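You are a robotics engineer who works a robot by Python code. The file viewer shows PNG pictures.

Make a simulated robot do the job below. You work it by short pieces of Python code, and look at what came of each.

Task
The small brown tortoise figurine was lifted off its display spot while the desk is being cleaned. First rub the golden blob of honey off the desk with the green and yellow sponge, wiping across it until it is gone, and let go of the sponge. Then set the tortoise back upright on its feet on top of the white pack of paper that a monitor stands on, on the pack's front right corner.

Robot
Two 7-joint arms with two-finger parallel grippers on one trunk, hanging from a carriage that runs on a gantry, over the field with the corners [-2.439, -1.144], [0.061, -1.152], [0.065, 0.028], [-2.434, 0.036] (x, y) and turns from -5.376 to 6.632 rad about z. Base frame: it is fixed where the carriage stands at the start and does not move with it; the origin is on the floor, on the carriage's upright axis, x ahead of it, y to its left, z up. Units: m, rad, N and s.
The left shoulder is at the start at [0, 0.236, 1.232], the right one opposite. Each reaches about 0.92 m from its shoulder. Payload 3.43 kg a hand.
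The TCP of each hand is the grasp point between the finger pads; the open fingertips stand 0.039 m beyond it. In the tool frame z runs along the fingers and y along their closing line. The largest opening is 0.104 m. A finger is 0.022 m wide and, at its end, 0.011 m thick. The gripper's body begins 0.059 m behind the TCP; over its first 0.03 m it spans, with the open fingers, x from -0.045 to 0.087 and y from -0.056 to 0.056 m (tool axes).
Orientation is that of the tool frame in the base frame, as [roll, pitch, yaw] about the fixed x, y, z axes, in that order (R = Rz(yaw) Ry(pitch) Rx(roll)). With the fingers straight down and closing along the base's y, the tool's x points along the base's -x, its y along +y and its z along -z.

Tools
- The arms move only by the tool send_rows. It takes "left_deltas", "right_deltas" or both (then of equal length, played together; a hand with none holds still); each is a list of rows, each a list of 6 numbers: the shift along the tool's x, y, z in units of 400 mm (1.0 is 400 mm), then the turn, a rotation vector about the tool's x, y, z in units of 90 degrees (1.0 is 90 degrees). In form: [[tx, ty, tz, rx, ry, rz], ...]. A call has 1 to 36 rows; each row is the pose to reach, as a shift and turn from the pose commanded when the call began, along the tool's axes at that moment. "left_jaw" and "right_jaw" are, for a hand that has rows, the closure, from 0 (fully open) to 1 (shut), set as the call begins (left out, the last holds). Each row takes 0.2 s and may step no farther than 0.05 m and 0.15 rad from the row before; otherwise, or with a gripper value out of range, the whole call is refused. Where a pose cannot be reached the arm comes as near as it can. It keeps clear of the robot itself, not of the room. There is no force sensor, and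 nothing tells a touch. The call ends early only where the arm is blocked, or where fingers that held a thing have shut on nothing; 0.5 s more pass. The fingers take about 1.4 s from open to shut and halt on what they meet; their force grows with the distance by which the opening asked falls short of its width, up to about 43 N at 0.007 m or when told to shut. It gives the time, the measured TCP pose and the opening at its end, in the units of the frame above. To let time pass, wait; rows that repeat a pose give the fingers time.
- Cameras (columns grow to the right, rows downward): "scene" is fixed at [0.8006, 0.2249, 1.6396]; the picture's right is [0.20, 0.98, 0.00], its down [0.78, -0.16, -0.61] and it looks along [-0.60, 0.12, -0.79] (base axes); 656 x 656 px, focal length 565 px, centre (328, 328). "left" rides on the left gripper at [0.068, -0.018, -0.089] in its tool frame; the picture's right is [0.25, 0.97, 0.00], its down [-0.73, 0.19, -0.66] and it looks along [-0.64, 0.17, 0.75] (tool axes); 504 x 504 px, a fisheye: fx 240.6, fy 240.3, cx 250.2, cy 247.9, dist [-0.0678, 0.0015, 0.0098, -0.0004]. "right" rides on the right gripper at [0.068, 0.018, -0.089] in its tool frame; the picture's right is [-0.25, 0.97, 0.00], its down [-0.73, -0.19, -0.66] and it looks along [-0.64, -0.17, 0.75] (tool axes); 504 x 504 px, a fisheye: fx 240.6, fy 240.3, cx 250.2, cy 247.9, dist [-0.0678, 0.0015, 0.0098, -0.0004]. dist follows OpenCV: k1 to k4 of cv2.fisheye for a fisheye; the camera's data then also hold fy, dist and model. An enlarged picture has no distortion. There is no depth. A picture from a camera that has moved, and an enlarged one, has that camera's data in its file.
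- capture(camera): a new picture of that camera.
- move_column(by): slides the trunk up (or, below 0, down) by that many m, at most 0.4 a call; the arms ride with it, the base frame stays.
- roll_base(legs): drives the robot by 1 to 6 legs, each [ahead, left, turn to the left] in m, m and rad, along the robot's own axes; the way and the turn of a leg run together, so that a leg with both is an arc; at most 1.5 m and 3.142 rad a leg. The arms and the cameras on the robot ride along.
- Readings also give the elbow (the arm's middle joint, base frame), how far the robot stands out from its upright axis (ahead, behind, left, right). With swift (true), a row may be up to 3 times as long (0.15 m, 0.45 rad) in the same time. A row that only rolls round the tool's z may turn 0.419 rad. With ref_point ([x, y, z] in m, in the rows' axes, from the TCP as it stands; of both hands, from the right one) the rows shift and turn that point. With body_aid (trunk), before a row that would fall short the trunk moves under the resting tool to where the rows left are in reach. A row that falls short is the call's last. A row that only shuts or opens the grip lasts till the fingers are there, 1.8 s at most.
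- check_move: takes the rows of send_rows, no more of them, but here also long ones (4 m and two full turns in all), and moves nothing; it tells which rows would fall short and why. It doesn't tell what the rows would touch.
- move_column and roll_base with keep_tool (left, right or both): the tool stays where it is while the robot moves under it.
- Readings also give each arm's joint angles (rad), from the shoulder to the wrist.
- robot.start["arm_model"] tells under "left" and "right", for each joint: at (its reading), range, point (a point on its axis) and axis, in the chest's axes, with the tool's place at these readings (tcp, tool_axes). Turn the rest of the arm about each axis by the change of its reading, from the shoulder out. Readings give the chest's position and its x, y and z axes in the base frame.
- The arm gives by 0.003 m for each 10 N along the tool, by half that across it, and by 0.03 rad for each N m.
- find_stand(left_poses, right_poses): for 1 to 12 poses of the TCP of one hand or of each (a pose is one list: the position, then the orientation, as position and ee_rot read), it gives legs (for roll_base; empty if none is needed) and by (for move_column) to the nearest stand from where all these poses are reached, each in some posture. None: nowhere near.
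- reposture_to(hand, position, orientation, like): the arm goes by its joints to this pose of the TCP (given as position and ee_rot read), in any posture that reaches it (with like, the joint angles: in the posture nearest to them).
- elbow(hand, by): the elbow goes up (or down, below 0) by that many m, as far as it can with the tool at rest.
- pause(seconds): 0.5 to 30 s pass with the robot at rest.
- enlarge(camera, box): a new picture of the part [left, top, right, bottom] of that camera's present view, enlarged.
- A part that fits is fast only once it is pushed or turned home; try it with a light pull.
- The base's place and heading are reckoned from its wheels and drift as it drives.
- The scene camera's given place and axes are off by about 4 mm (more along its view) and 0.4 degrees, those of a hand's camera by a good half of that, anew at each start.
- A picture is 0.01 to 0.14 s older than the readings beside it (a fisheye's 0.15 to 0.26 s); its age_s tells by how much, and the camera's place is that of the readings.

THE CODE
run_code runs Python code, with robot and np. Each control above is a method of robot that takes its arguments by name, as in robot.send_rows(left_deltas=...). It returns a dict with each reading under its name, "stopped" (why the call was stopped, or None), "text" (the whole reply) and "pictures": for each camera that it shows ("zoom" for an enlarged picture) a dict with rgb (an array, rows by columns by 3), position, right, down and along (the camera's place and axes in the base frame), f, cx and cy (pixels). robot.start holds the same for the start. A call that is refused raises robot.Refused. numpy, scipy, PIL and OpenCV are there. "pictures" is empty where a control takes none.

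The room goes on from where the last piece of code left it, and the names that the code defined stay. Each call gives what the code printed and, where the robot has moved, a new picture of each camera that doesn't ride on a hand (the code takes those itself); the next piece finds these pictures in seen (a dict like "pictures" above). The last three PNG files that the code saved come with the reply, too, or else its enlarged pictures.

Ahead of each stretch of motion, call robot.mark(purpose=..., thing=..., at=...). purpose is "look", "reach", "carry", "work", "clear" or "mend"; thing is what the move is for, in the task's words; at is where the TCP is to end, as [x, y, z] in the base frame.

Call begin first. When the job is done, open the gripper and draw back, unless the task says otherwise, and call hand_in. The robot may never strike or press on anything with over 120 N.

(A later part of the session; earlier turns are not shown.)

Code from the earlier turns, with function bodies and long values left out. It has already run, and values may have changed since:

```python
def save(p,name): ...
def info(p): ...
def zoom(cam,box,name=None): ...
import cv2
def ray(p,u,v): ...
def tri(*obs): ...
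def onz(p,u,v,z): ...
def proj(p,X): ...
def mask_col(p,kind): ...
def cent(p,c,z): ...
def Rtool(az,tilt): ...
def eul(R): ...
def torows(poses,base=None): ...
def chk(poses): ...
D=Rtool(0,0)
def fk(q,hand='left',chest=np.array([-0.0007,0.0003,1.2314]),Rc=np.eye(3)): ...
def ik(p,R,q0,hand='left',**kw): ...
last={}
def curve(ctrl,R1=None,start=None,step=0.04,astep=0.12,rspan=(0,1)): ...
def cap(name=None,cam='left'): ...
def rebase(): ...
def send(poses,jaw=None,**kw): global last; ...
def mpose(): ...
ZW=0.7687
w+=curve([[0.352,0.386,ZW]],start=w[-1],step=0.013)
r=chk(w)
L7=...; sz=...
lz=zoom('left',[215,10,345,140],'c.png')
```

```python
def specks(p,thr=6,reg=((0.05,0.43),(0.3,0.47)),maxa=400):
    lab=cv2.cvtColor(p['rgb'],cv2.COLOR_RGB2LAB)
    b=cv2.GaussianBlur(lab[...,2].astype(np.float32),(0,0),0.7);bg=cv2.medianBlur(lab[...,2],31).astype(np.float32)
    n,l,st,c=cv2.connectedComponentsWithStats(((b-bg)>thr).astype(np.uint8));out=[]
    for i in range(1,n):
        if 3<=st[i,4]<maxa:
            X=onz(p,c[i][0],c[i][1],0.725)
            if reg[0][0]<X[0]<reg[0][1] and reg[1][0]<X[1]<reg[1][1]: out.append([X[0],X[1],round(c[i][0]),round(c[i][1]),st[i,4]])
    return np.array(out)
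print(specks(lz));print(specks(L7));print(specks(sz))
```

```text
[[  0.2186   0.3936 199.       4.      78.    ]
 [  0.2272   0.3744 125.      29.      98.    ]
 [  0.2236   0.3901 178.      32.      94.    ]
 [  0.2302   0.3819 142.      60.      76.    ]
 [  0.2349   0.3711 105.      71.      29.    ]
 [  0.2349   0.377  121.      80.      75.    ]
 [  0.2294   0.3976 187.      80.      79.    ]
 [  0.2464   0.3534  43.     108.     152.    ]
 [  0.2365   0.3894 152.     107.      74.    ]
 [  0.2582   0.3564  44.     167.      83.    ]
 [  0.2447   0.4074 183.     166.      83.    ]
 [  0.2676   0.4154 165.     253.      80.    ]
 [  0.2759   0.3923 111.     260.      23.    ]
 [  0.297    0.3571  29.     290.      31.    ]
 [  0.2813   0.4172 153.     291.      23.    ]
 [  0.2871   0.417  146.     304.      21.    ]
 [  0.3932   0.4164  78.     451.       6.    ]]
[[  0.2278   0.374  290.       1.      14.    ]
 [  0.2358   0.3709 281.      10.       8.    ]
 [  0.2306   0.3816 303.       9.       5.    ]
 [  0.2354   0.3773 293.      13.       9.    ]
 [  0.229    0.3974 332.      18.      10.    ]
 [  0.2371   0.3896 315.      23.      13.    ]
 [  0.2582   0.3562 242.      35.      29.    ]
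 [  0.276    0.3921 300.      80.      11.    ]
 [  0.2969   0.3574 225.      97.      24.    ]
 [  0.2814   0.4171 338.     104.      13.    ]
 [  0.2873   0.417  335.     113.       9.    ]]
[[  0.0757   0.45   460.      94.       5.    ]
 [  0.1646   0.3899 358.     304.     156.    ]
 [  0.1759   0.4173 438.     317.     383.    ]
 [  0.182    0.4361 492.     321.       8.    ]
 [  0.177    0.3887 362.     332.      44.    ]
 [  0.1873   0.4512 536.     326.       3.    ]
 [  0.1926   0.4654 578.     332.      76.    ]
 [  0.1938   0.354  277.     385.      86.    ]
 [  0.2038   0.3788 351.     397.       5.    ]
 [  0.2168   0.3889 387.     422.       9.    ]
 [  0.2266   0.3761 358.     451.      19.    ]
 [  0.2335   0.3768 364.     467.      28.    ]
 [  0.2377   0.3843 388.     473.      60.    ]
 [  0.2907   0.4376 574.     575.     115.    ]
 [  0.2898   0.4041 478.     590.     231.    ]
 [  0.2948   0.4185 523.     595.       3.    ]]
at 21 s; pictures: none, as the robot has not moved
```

```python
rebase();ZW=0.768
w=curve([[0.352,0.403,ZW],[0.35,0.403,ZW],[0.33,0.402,ZW],[0.25,0.401,ZW],[0.135,0.400,ZW]],step=0.014)
print(len(w),np.array([p for p,_ in w])[:6])
r=chk(w)
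if 'every row' in r['text']:
    robot.mark(purpose='work',thing='golden blob of honey',at=[0.135,0.400,ZW])
    send(w)
    L8=cap('b.png');sz=zoom('scene',[295,345,415,465],'a.png');lz=zoom('left',[215,10,345,140],'c.png')
    print(specks(sz));print(specks(lz,reg=((0,0.43),(0.3,0.47))))
```

```text
18 [[0.3513 0.3915 0.7684]
 [0.3454 0.3998 0.7681]
 [0.3316 0.4015 0.768 ]
 [0.3178 0.4018 0.768 ]
 [0.304  0.4018 0.768 ]
 [0.2901 0.4016 0.768 ]]
every row is in reach
clock: 24.5
left_position: [0.1341, 0.4007, 0.7681]
left_ee_rot: [3.138, 0.005, -3.14]
left_gripper_width: 0.036
left_joint angles: [0.888, -0.941, 0.489, 2.136, 2.445, 2.068, 1.557]
left_elbow: [-0.1053, 0.1065, 0.9739]
left joints allow a turn about the tool's z of: [4.538, -1.396]
chest position: [0.0004, -0.0, 1.234]
stopped None err [-0.0009  0.0007  0.0001]
[[  0.1613   0.3724 227.       4.      64.    ]
 [  0.1765   0.431  393.      11.      95.    ]
 [  0.1736   0.3708 229.      32.     121.    ]
 [  0.1938   0.354  195.      85.      89.    ]
 [  0.2332   0.3766 281.     165.      33.    ]
 [  0.252    0.3565 236.     220.      70.    ]
 [  0.2628   0.3593 251.     245.      33.    ]
 [  0.3006   0.3604 278.     339.      55.    ]
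 [  0.3103   0.358  277.     365.      38.    ]
 [  0.4232   0.4395 607.     629.       7.    ]]
[[  0.1776   0.4313  78.     451.       7.    ]
 [  0.2305   0.382   13.     481.      34.    ]]
at 25 s; pictures: scene, b.png, a.png, c.png
```

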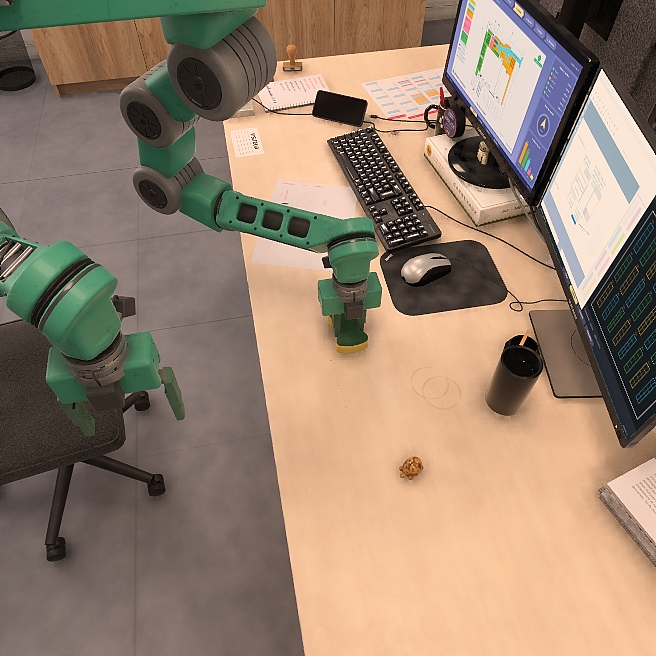

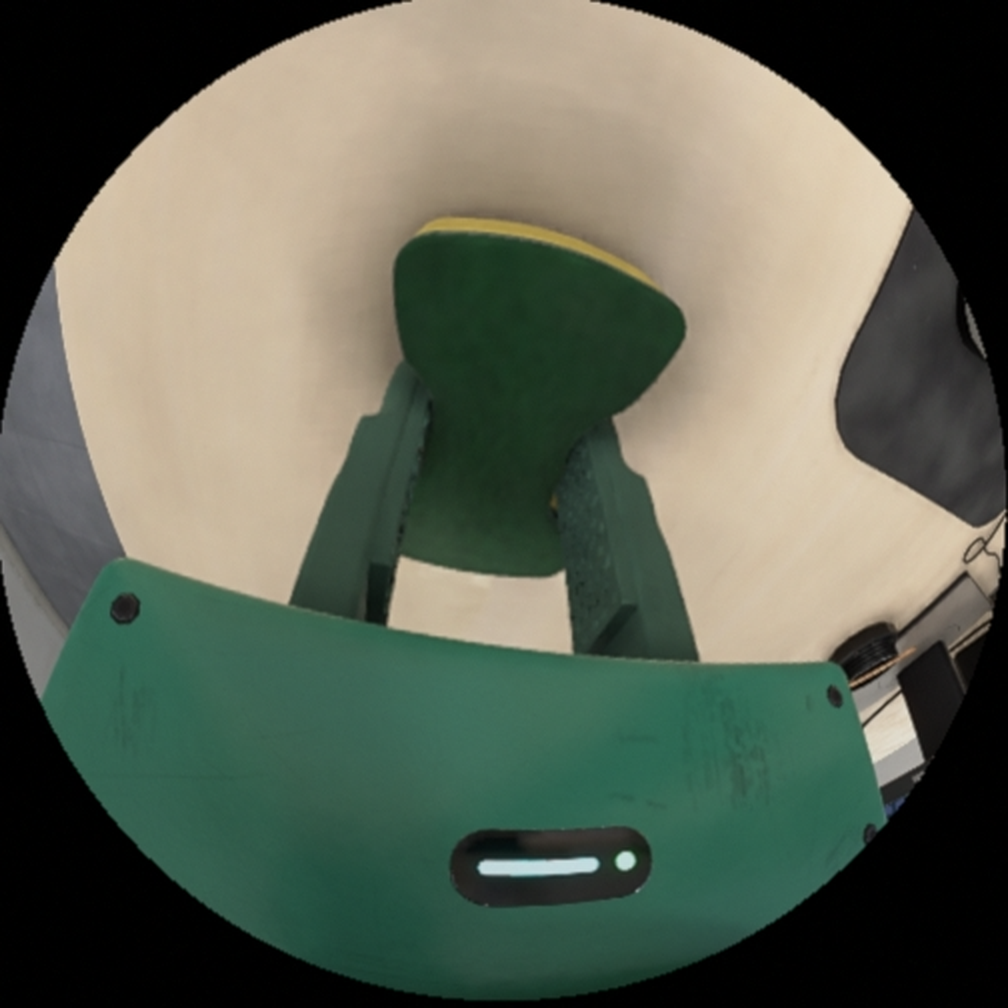

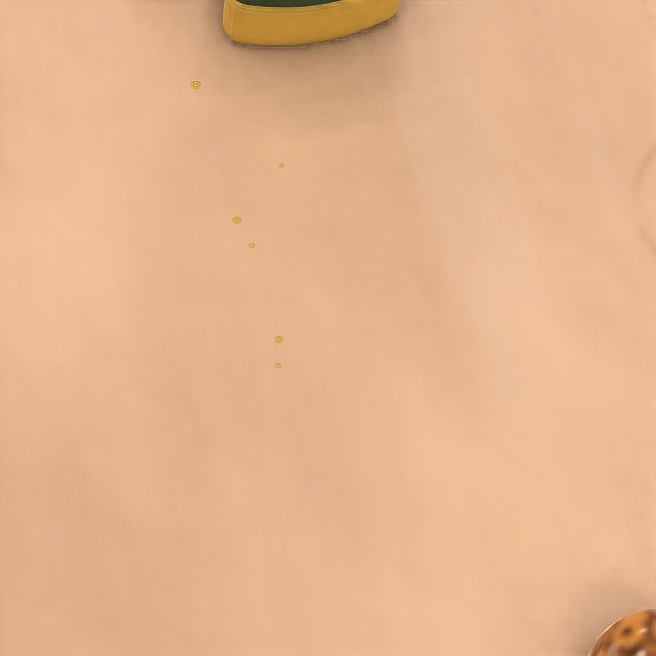

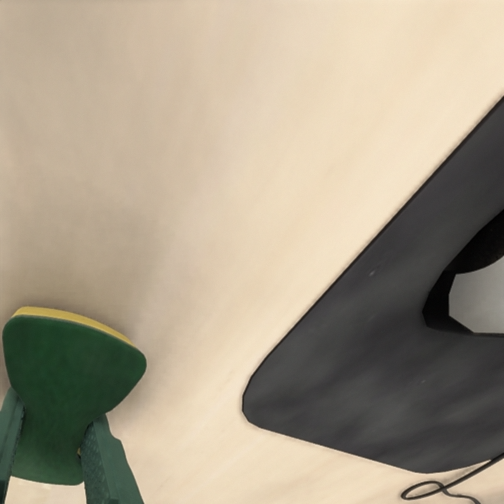

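```python
rebase()
w=curve([[0.128,0.358,ZW],[0.13,0.358,ZW],[0.15,0.361,ZW],[0.25,0.361,ZW],[0.385,0.359,ZW]],step=0.014)
print(len(w),np.array([p for p,_ in w])[:6])
r=chk(w)
if 'every row' in r['text']:
    robot.mark(purpose='work',thing='golden blob of honey',at=[0.385,0.359,ZW])
    send(w)
    L9=cap('b.png');sz=zoom('scene',[275,300,395,420],'a.png');lz=zoom('left',[215,10,345,140],'c.png')
    print(specks(sz));print(specks(lz,reg=((0,0.43),(0.3,0.47))))
```

```text
23 [[0.1334 0.3954 0.7681]
 [0.1321 0.3848 0.7681]
 [0.1326 0.3715 0.768 ]
 [0.1421 0.3632 0.768 ]
 [0.1553 0.3612 0.768 ]
 [0.1687 0.3606 0.768 ]]
every row is in reach
clock: 30.0
left_position: [0.3857, 0.3602, 0.7676]
left_ee_rot: [3.138, 0.002, -3.142]
left_gripper_width: 0.036
left_joint angles: [0.309, -0.253, 0.464, 1.604, 2.311, 2.281, 2.004]
left_elbow: [0.0254, 0.2454, 0.9298]
left joints allow a turn about the tool's z of: [5.061, -1.047]
chest position: [0.0003, 0.0001, 1.234]
stopped None err [ 0.0007  0.0012 -0.0004]
[[  0.0982   0.3149 150.     140.     110.    ]
 [  0.115    0.421  437.     130.       4.    ]
 [  0.1253   0.4258 456.     150.      10.    ]
 [  0.1505   0.3377 237.     242.     172.    ]
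 [  0.1879   0.4555 576.     271.       5.    ]
 [  0.2056   0.3587 324.     356.     146.    ]
 [  0.2308   0.3953 441.     397.       7.    ]
 [  0.232    0.3984 450.     398.      21.    ]
 [  0.2466   0.4634 640.     401.      14.    ]
 [  0.2431   0.4222 524.     413.       9.    ]
 [  0.2441   0.4266 536.     413.       4.    ]
 [  0.2451   0.4299 546.     414.       6.    ]
 [  0.2529   0.4599 635.     418.      33.    ]
 [  0.2494   0.4362 567.     421.       3.    ]
 [  0.2597   0.4572 633.     435.      41.    ]
 [  0.2954   0.4436 622.     529.      28.    ]
 [  0.2805   0.3526 352.     538.      21.    ]
 [  0.3019   0.4531 654.     540.      24.    ]
 [  0.3323   0.4072 546.     642.      98.    ]
 [  0.3279   0.3647 418.     654.      22.    ]]
[[  0.3122   0.3526  81.     259.      21.    ]
 [  0.4249   0.39    78.     450.       8.    ]]
at 30 s; pictures: scene, b.png, a.png, c.png
```

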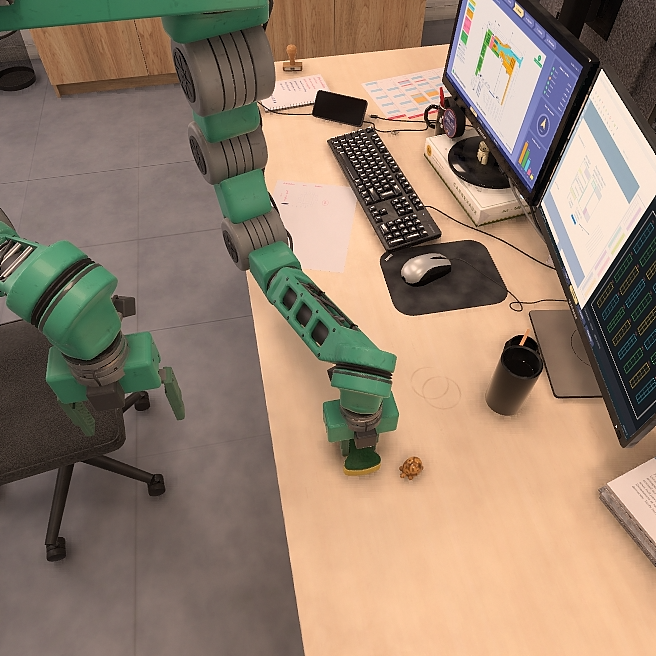

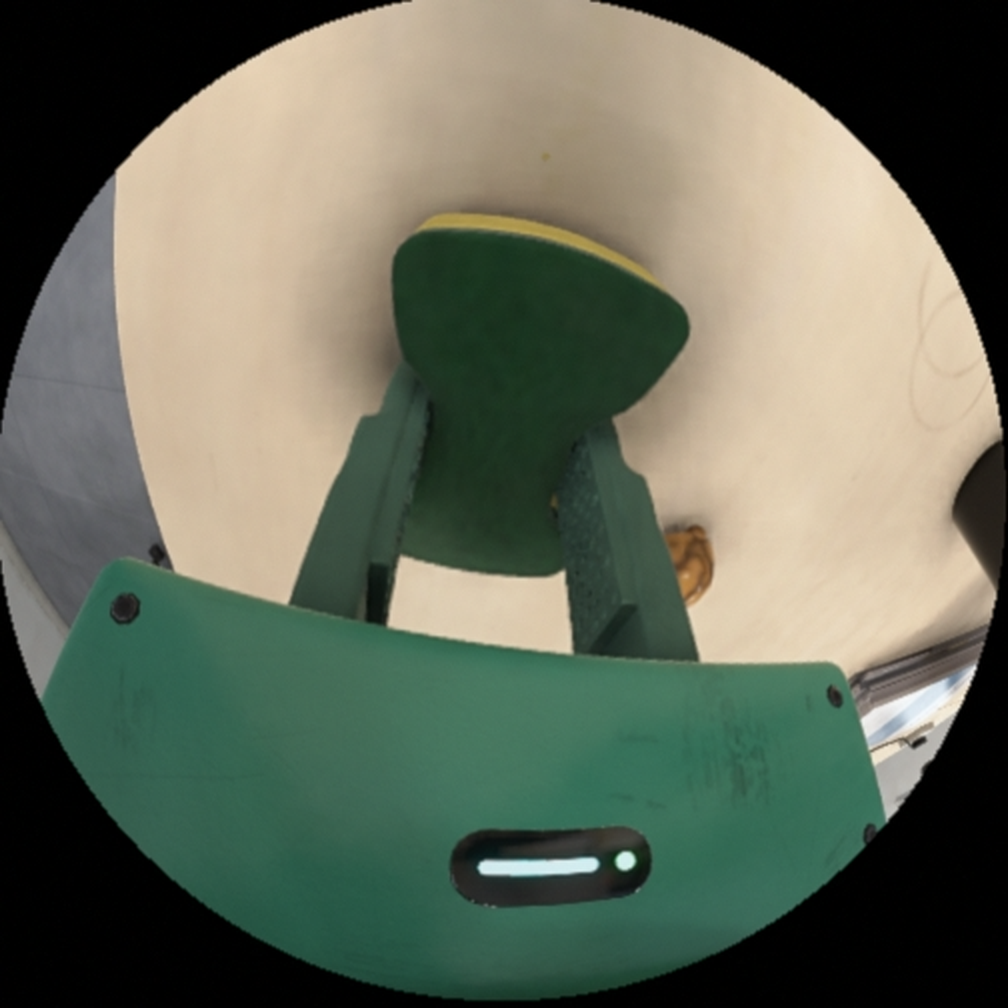

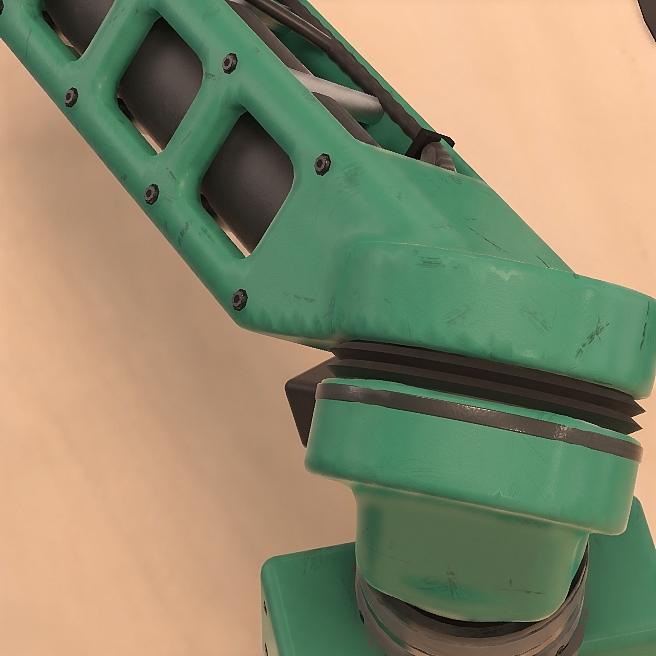

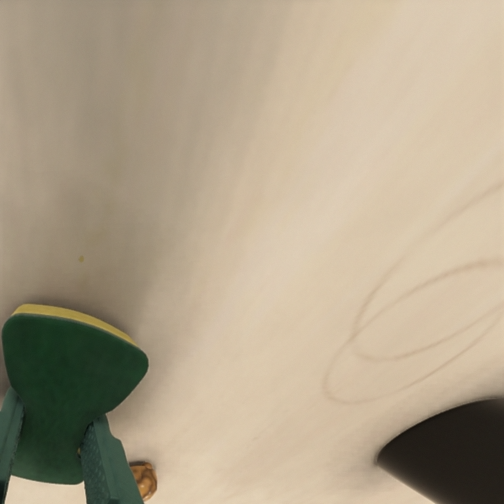

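```python
rebase()
w=curve([[0.16,0.358,ZW]],step=0.015)
r=chk(w)
if 'every row' in r['text']:
    robot.mark(purpose='work',thing='golden blob of honey',at=[0.16,0.358,ZW])
    send(w)
    L10=cap();sz=zoom('scene',[285,345,395,455],'a.png');sz2=zoom('scene',[315,400,425,510],'b.png');lz=zoom('left',[215,10,345,140],'c.png')
    print(specks(sz,thr=4));print(specks(sz2,thr=4,reg=((0,0.5),(0.28,0.47))));print(specks(lz,thr=4,reg=((0,0.43),(0.3,0.47))))
```

```text
every row is in reach
clock: 33.9
left_position: [0.1613, 0.3568, 0.7696]
left_ee_rot: [3.139, 0.005, -3.14]
left_gripper_width: 0.036
left_joint angles: [0.646, -0.916, 0.38, 2.218, 2.445, 2.065, 1.801]
left_elbow: [-0.1449, 0.1297, 0.9761]
left joints allow a turn about the tool's z of: [4.712, -1.222]
chest position: [0.0004, -0.0, 1.234]
stopped None err [ 0.0013 -0.0012  0.0016]
[[  0.1637   0.3918 365.       0.       5.    ]
 [  0.1902   0.3897 377.      66.     344.    ]
 [  0.1882   0.3282 192.      92.     372.    ]]
[[  0.421    0.4577 601.     339.      46.    ]
 [  0.4271   0.456  601.     360.     213.    ]
 [  0.4346   0.4341 536.     398.     338.    ]
 [  0.4353   0.4264 511.     405.     361.    ]
 [  0.4349   0.4397 555.     395.      17.    ]
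 [  0.444    0.4565 620.     413.     189.    ]
 [  0.4436   0.4371 555.     425.     109.    ]
 [  0.4461   0.4255 518.     441.      50.    ]
 [  0.4482   0.4361 556.     440.      32.    ]
 [  0.4505   0.4234 515.     457.     237.    ]
 [  0.4493   0.4277 529.     450.       8.    ]
 [  0.4511   0.4289 535.     455.      61.    ]
 [  0.4513   0.4323 546.     453.       7.    ]]
[[  0.1358   0.4109 146.     384.      14.    ]
 [  0.1745   0.3194   1.     404.      17.    ]
 [  0.178    0.4055 112.     432.      20.    ]
 [  0.2499   0.3382  14.     477.      61.    ]
 [  0.2448   0.403   80.     484.      52.    ]]
at 34 s; pictures: scene, a.png, b.png, c.png
```

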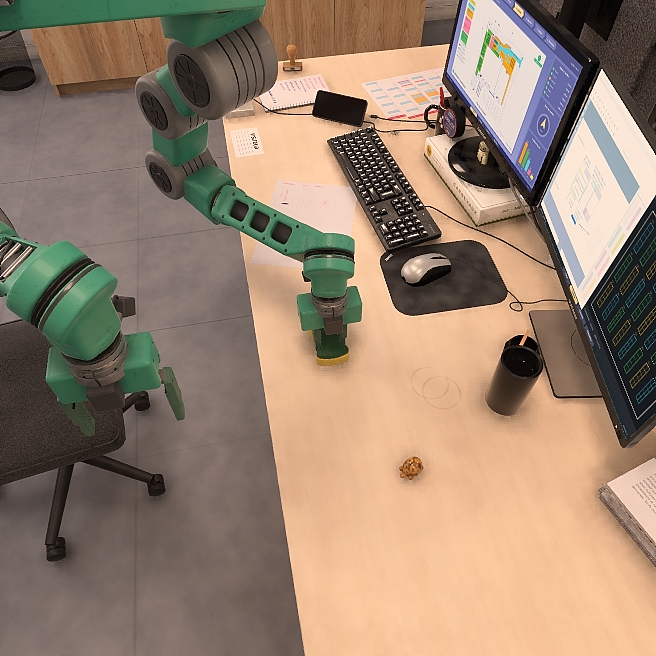

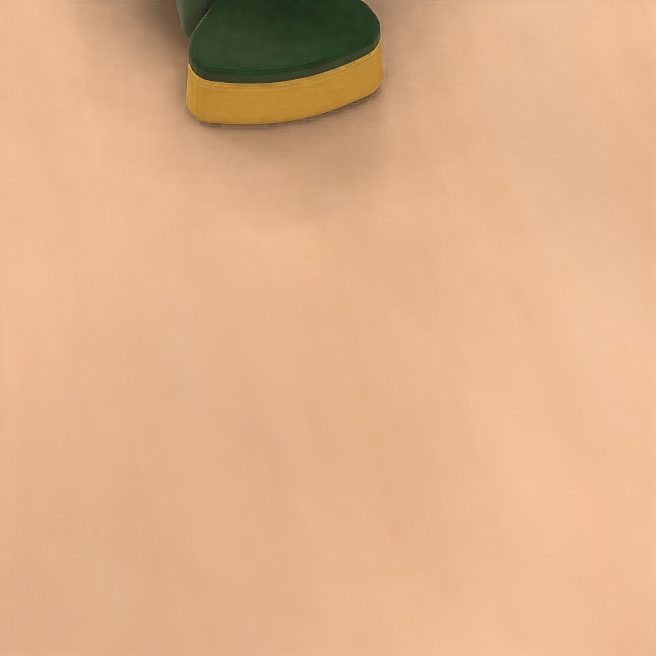

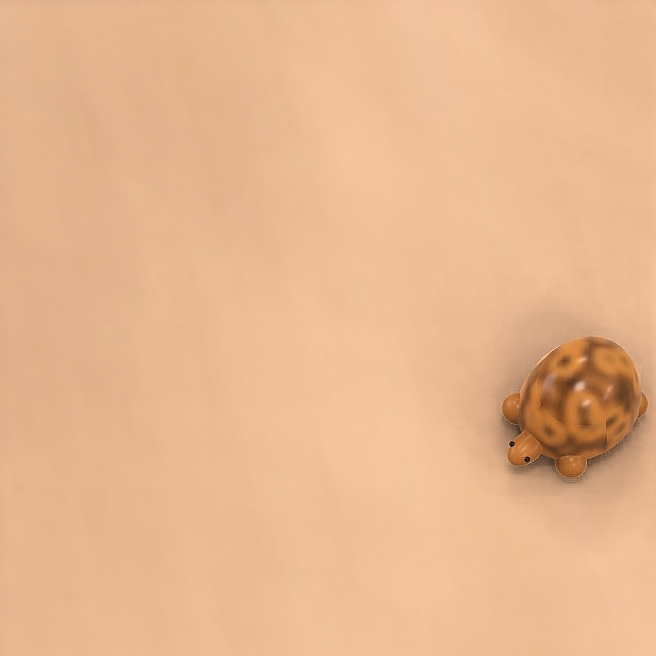

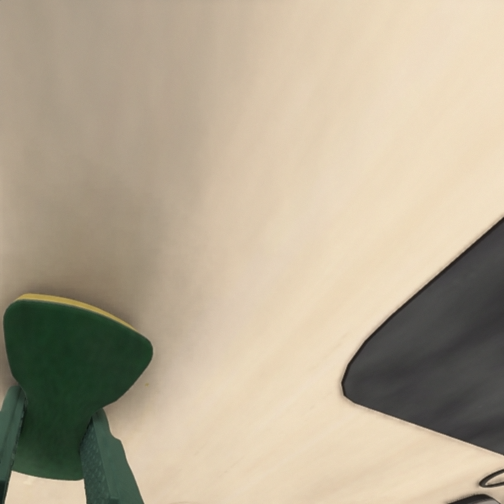

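```python
rebase()
robot.mark(purpose='carry',thing='green and yellow sponge',at=[0.611,0.454,0.774])
send(curve([[0.165,0.358,0.815],[0.21,0.368,0.83],[0.275,0.382,0.835]]))
L11=cap('a.png');lz=zoom('left',[200,5,345,150],'c.png');sz=zoom('scene',[275,295,385,405],'b.png')
print(specks(lz,thr=4,reg=((0,0.43),(0.28,0.47))))
print([onz(L11,u,v,0.725) for u,v in [(250,2),(260,105)]])
```

```text
clock: 35.6
left_position: [0.2754, 0.3815, 0.8347]
left_ee_rot: [3.137, 0.002, -3.14]
left_gripper_width: 0.036
left_joint angles: [0.485, -0.627, 0.656, 1.923, 2.117, 2.548, 1.635]
left_elbow: [-0.0439, 0.2111, 0.9401]
left joints allow a turn about the tool's z of: [4.887, -1.571]
chest position: [0.0002, -0.0, 1.234]
stopped None err [ 0.0004 -0.0005 -0.0003]
[[  0.1379   0.4106 190.     124.      40.    ]
 [  0.3037   0.3419  36.     364.       4.    ]
 [  0.3334   0.3344  26.     386.      22.    ]
 [  0.3122   0.4524 130.     393.      20.    ]
 [  0.3326   0.4643 132.     409.      19.    ]
 [  0.4037   0.3076   2.     427.      29.    ]
 [  0.3727   0.4371 101.     428.      11.    ]]
[array([0.1321, 0.3432, 0.725 ]), array([0.226, 0.376, 0.725])]
at 36 s; pictures: scene, a.png, c.png, b.png
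```

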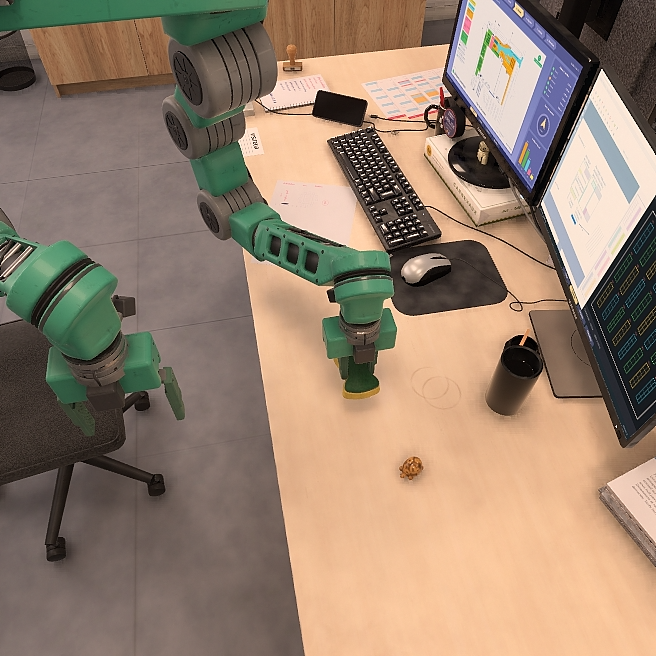

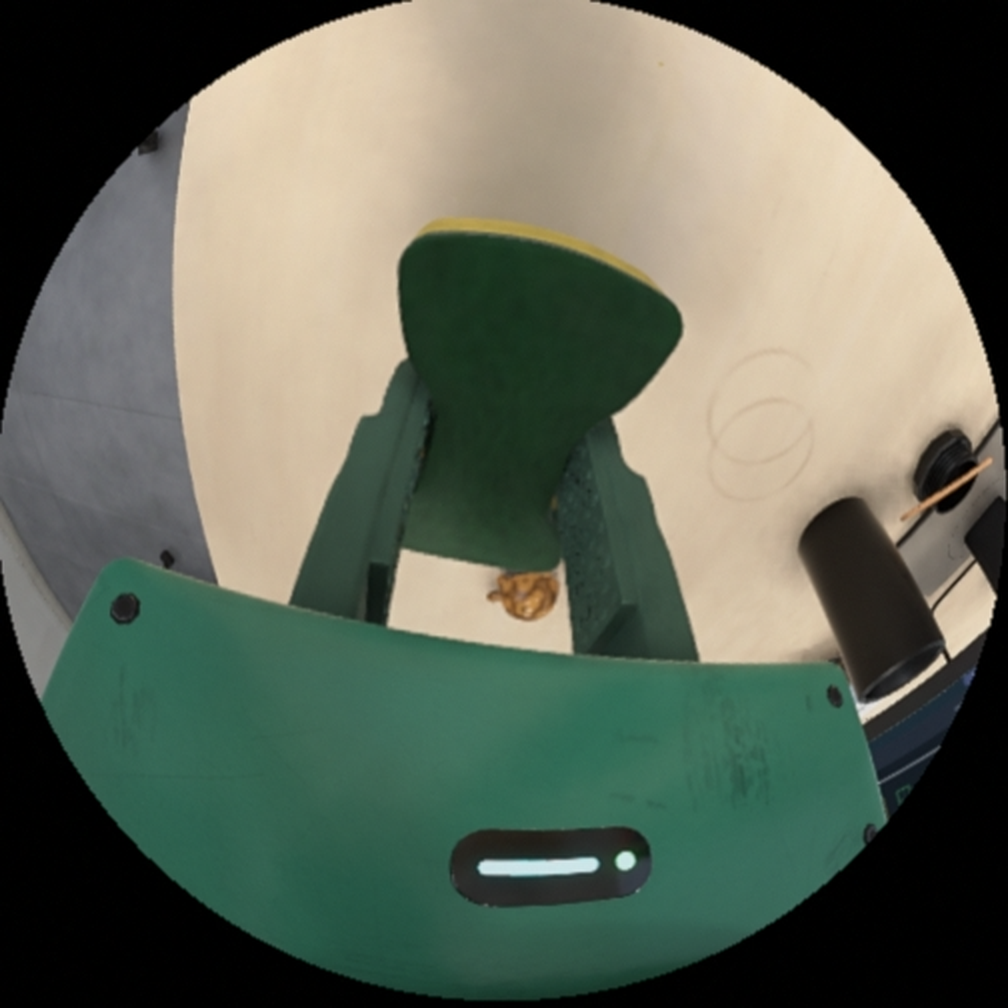

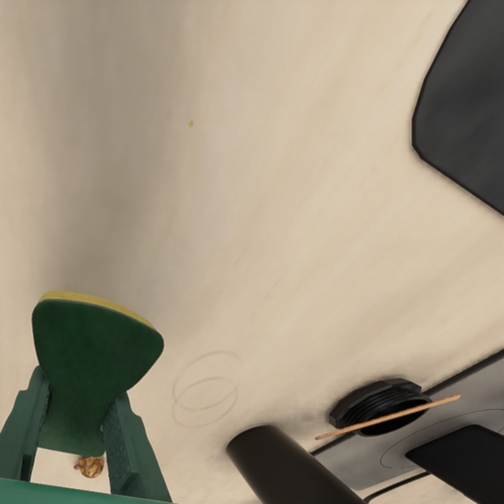

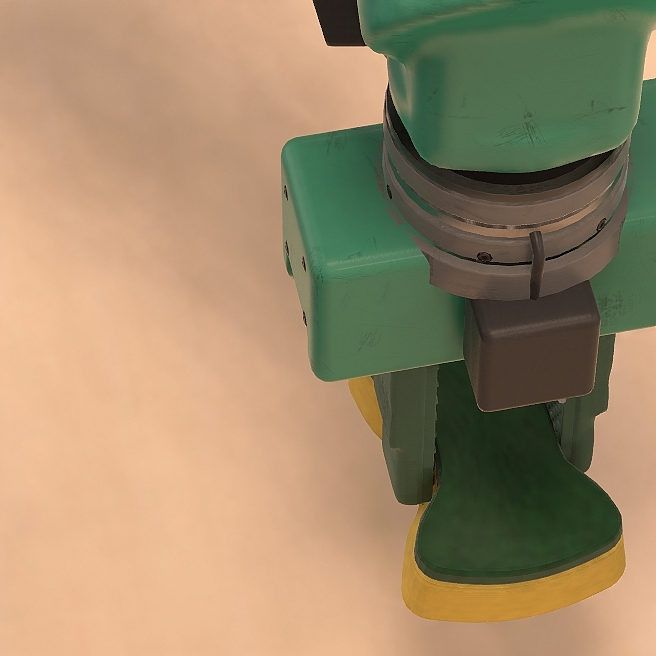

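```python
rebase()
w=curve([[0.22,0.40,0.82],[0.19,0.407,0.79],[0.175,0.407,ZW+0.001]],step=0.035)
w+=curve([[0.112,0.407,ZW]],start=w[-1],step=0.016)
w+=curve([[0.225,0.407,ZW]],start=w[-1],step=0.015)
w+=curve([[0.235,0.407,0.81],[0.25,0.408,0.835],[0.30,0.412,0.84]],start=w[-1])
print(len(w))
r=chk(w)
if 'every row' in r['text']:
    robot.mark(purpose='work',thing='golden blob of honey',at=[0.30,0.412,0.84])
    send(w)
    L12=cap('a.png');lz=zoom('left',[190,5,330,145],'c.png');sz=zoom('scene',[275,285,385,395],'b.png')
    print(specks(lz,thr=3,reg=((0,0.43),(0.28,0.47))))
```

```text
27
every row is in reach
clock: 41.3
left_position: [0.298, 0.412, 0.8404]
left_ee_rot: [3.137, 0.002, -3.14]
left_gripper_width: 0.036
left_joint angles: [0.534, -0.506, 0.663, 1.82, 2.075, 2.601, 1.543]
left_elbow: [-0.0132, 0.2288, 0.9393]
left joints allow a turn about the tool's z of: [4.887, -1.571]
chest position: [0.0004, -0.0, 1.234]
stopped None err [-0.002   0.      0.0004]
[[  0.3331   0.3707  49.     354.      12.    ]
 [  0.3593   0.3656  42.     373.      30.    ]]
at 41 s; pictures: scene, a.png, c.png, b.png
```

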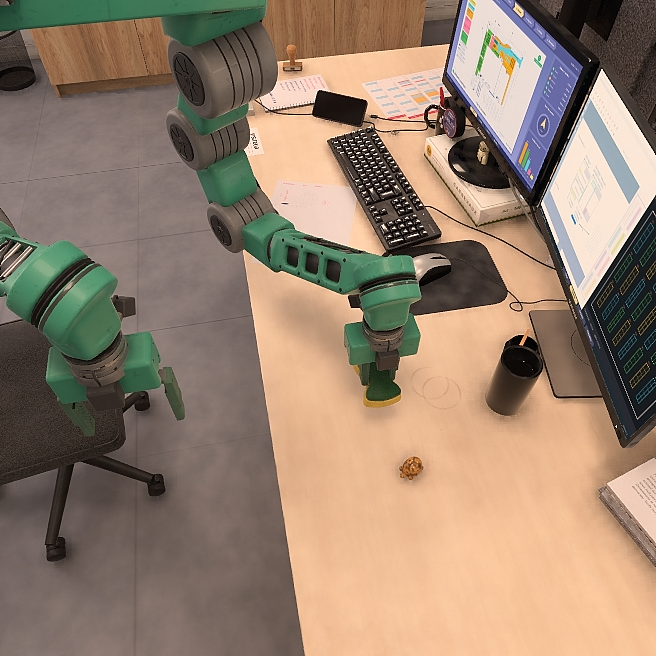

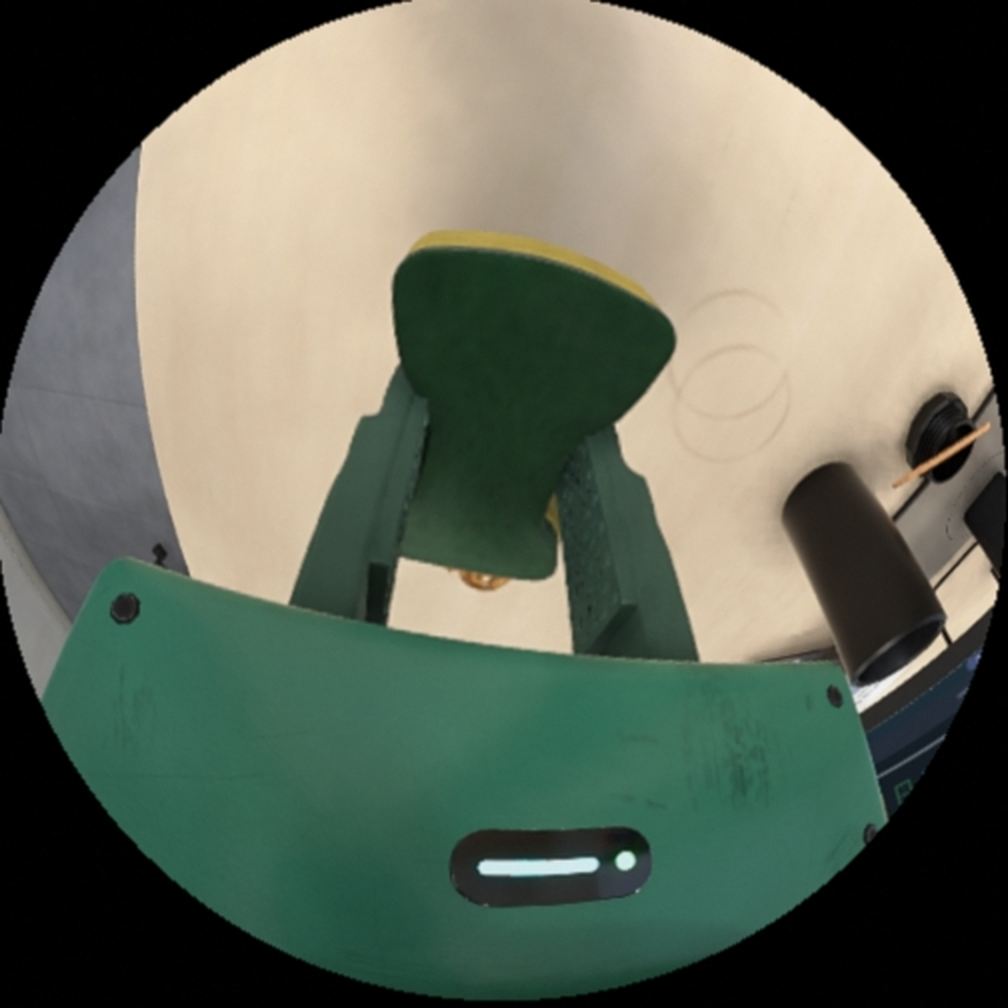

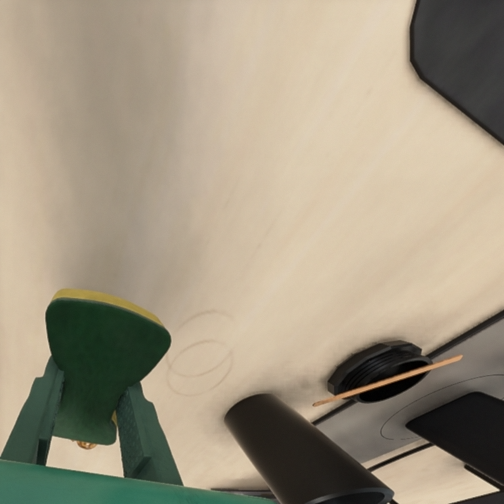

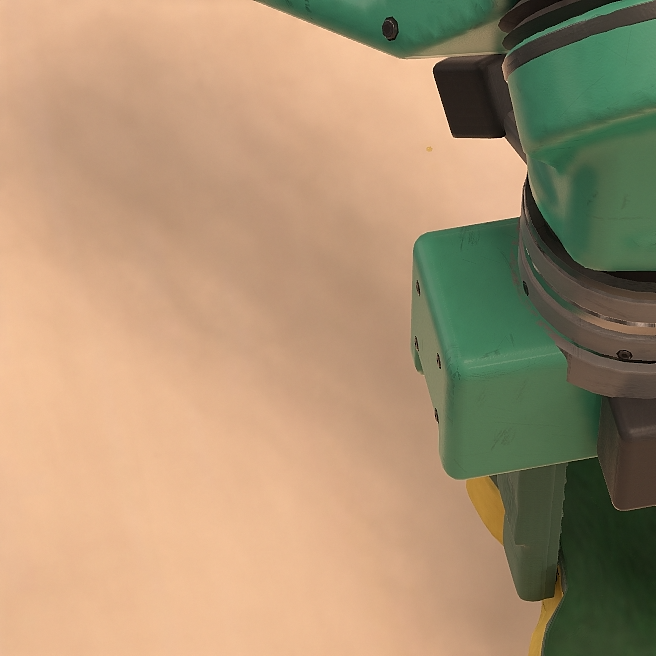

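```python
print(onz(sz,429,149,0.725));print(specks(sz,thr=3,reg=((-0.02,0.3),(0.25,0.47)),maxa=100))
sz2=zoom('scene',[320,285,375,340],'a.png')
lz=zoom('left',[230,0,320,60],'c.png');print(proj(lz,onz(sz,429,149,0.725)))
rz=zoom('right',[350,10,430,90],'b.png')
```

```text
[0.0759 0.413  0.725 ]
[[  0.0131   0.4531 499.       1.       9.    ]
 [  0.0287   0.4513 504.      33.       6.    ]
 [  0.0359   0.4438 488.      51.      54.    ]
 [  0.0368   0.45   506.      50.      27.    ]
 [  0.0777   0.4398 505.     141.      67.    ]
 [  0.0755   0.413  429.     148.      42.    ]
 [  0.0905   0.444  525.     167.      64.    ]
 [  0.1042   0.454  562.     193.      46.    ]
 [  0.135    0.4525 580.     262.      30.    ]
 [  0.1387   0.4573 596.     269.       3.    ]
 [  0.2127   0.4365 591.     455.      26.    ]]
[ 257.3058 -471.6695]
at 41 s; pictures: a.png, c.png, b.png
```

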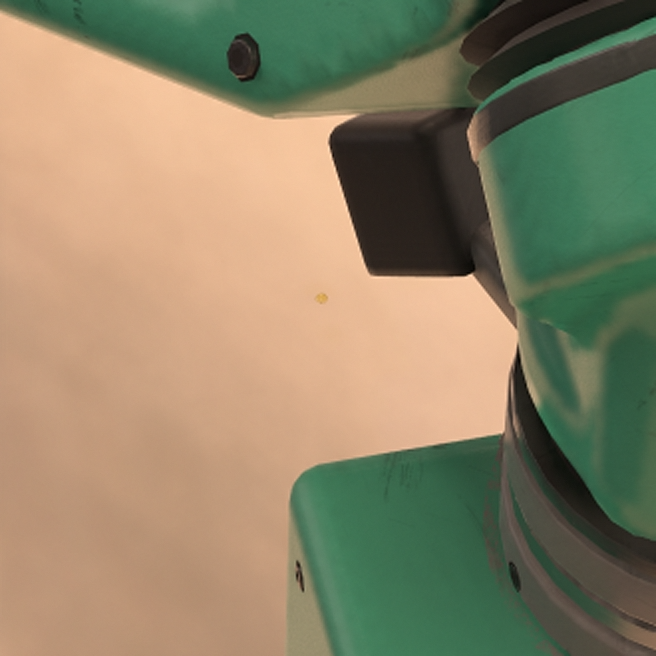

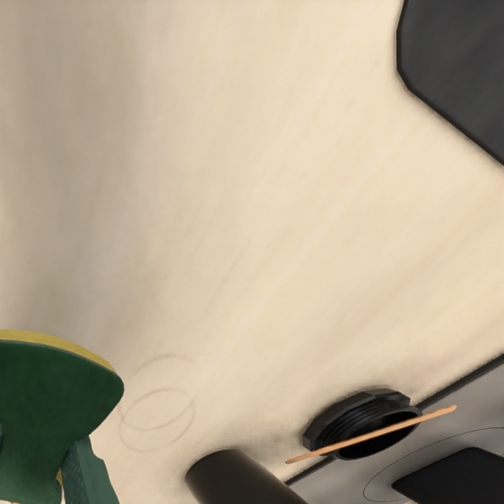

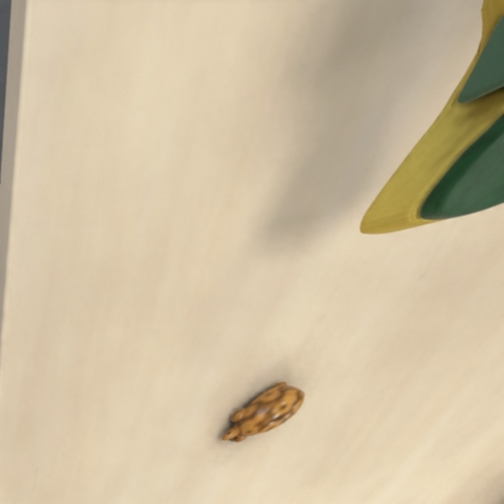

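```python
rebase()
w=curve([[0.18,0.413,0.83],[0.08,0.413,0.835],[0.076,0.413,ZW]],step=0.035)
w+=[(np.array([x,0.413,ZW]),D) for x in (0.084,0.096,0.102,0.094,0.080,0.066,0.058)]
w+=curve([[0.17,0.413,ZW]],start=w[-1],step=0.015)
w+=curve([[0.18,0.413,0.81],[0.19,0.413,0.83],[0.235,0.416,0.835]],start=w[-1])
print(len(w))
r=chk(w)
if 'every row' in r['text']:
    robot.mark(purpose='work',thing='golden blob of honey',at=[0.235,0.416,0.835])
    send(w)
    L13=cap('a.png');lz=zoom('left',[190,5,330,145],'c.png');sz=zoom('scene',[285,265,395,375],'b.png')
    print(specks(lz,thr=3,reg=((-0.02,0.43),(0.28,0.49))),onz(lz,120,0,0.725))
```

```text
31
every row is in reach
clock: 48.1
left_position: [0.2349, 0.4171, 0.8344]
left_ee_rot: [3.137, 0.002, -3.14]
left_gripper_width: 0.036
left_joint angles: [0.656, -0.644, 0.597, 2.004, 2.117, 2.548, 1.463]
left_elbow: [-0.0542, 0.194, 0.9428]
left joints allow a turn about the tool's z of: [4.712, -1.571]
chest position: [0.0002, -0.0001, 1.234]
stopped None err [-0.0001  0.0011 -0.0006]
[[  0.2613   0.378   52.     350.      17.    ]
 [  0.2928   0.3707  42.     373.      32.    ]
 [  0.2693   0.4857 142.     378.      45.    ]
 [  0.3283   0.4715 114.     412.      11.    ]
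 [  0.3983   0.4015  57.     436.      89.    ]] [0.0801 0.3892 0.725 ]
at 48 s; pictures: scene, a.png, c.png, b.png
```

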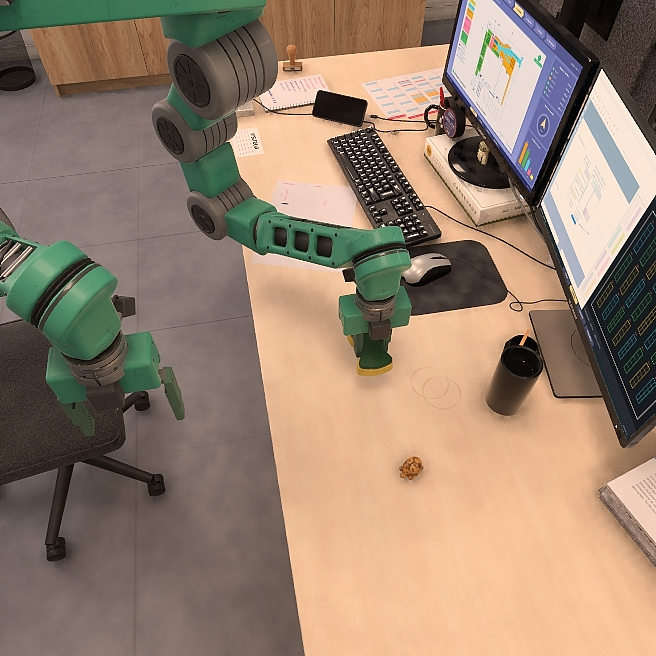

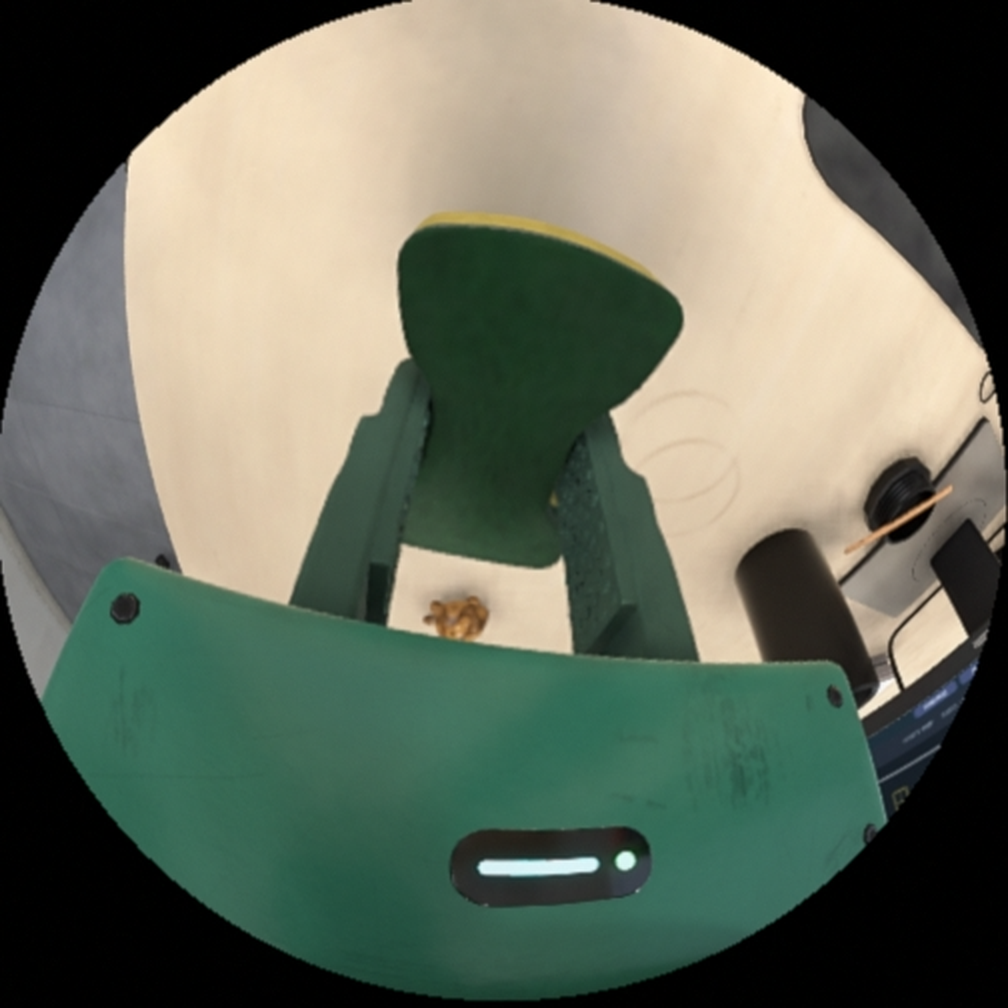

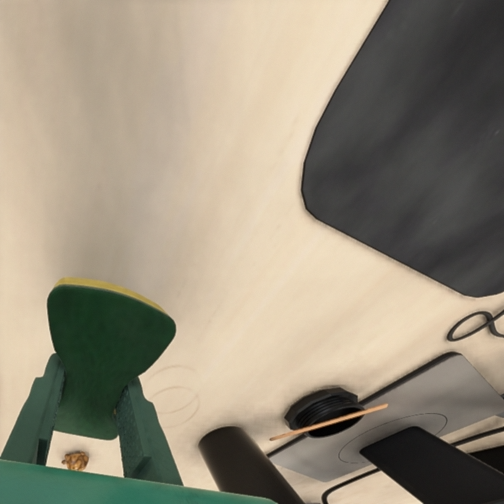

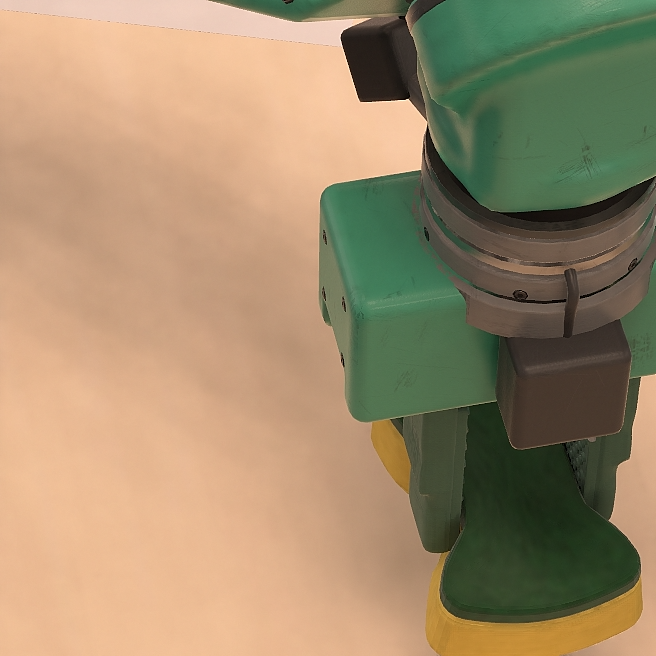

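```python
rebase()
robot.mark(purpose='carry',thing='green and yellow sponge',at=[0.612,0.454,0.7725])
w=curve([[0.45,0.44,0.85],[0.60,0.454,0.86],[0.612,0.454,0.83],[0.612,0.454,0.7725]])
send(w)
sz=zoom('scene',[280,260,400,380],'a.png');sz2=zoom('scene',[300,350,420,470],'b.png');L14=cap('c.png')
T0=np.array([0.439,0.443,0.734])
for tilt in (40,45,50,55):
    q=np.array(last['left_joint angles']);Rg=Rtool(-65,-tilt);Rp=Rtool(-80,-tilt)
    g=T0-0.03*Rg[:,2];pl=np.array([-0.145,0.797,0.787])-0.03*Rp[:,2]
    path=curve([[0.612,0.454,0.87],[0.5,0.38,0.88],g-0.06*Rg[:,2]],Rg,rspan=(0.2,1));path+=curve([g],start=path[-1]);n1=len(path)
    path+=curve([g+[0,0,0.12],[0.15,0.5,0.88],[-0.12,0.62,0.88],pl],Rp,start=path[-1])
    Q=[];E=[]
    for p,R in path:
        q,e=ik(p,R,q);Q.append(q);E.append(e)
    print(tilt,max(E),Q[n1-1],Q[-1]);print('   ',np.min(Q,0),np.max(Q,0))
```

```text
clock: 51.1
left_position: [0.6115, 0.453, 0.7731]
left_ee_rot: [-3.141, 0.002, 3.141]
left_gripper_width: 0.036
left_joint angles: [0.342, 0.935, -0.049, 0.572, 2.601, 1.758, 2.257]
left_elbow: [0.264, 0.3291, 1.0661]
left joints allow a turn about the tool's z of: [5.236, -0.698]
chest position: [0.0003, -0.0, 1.234]
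stopped None err [-0.0005 -0.001   0.0006]
40 6.627165035983217e-05 [0.1264 0.0456 0.5943 0.921  1.6946 2.1955 1.0436] [ 1.8512 -0.2499  0.5692  1.4603  2.8623  1.2781 -0.4729]
    [ 0.0562 -1.0394  0.0042  0.638   1.5545  1.2711 -0.4729] [1.8526 0.8855 0.9153 2.0921 2.8623 2.5471 2.2143]
45 0.0057787474045528356 [0.0974 0.075  0.5901 0.848  1.6145 2.2046 1.0758] [ 1.8421  0.1014 -0.2262  1.9454  2.8623  1.2281 -0.438 ]
    [ 0.0219 -1.087  -0.2262  0.6349  1.4777  1.1662 -0.4463] [1.8478 0.8881 0.9277 2.088  2.8623 2.553  2.2161]
50 0.015436361044490412 [0.0712 0.1109 0.5826 0.7658 1.5365 2.2153 1.11  ] [ 1.8207  0.0559 -0.2287  1.962   2.8623  1.0911 -0.3531]
    [-0.0086 -1.138  -0.2287  0.6368  1.4013  0.9958 -0.3659] [1.8263 0.8865 0.9468 2.1224 2.8623 2.5554 2.215 ]
55 0.022984151156426807 [0.0481 0.1559 0.5674 0.6766 1.4603 2.2281 1.146 ] [ 1.8011  0.011  -0.2288  1.9646  2.8623  0.937  -0.2584]
    [-0.0354 -1.1516 -0.2288  0.6215  1.3245  0.8311 -0.2716] [1.8047 0.8848 0.9696 2.2124 2.8623 2.5568 2.2138]
at 51 s; pictures: scene, a.png, b.png, c.png
```

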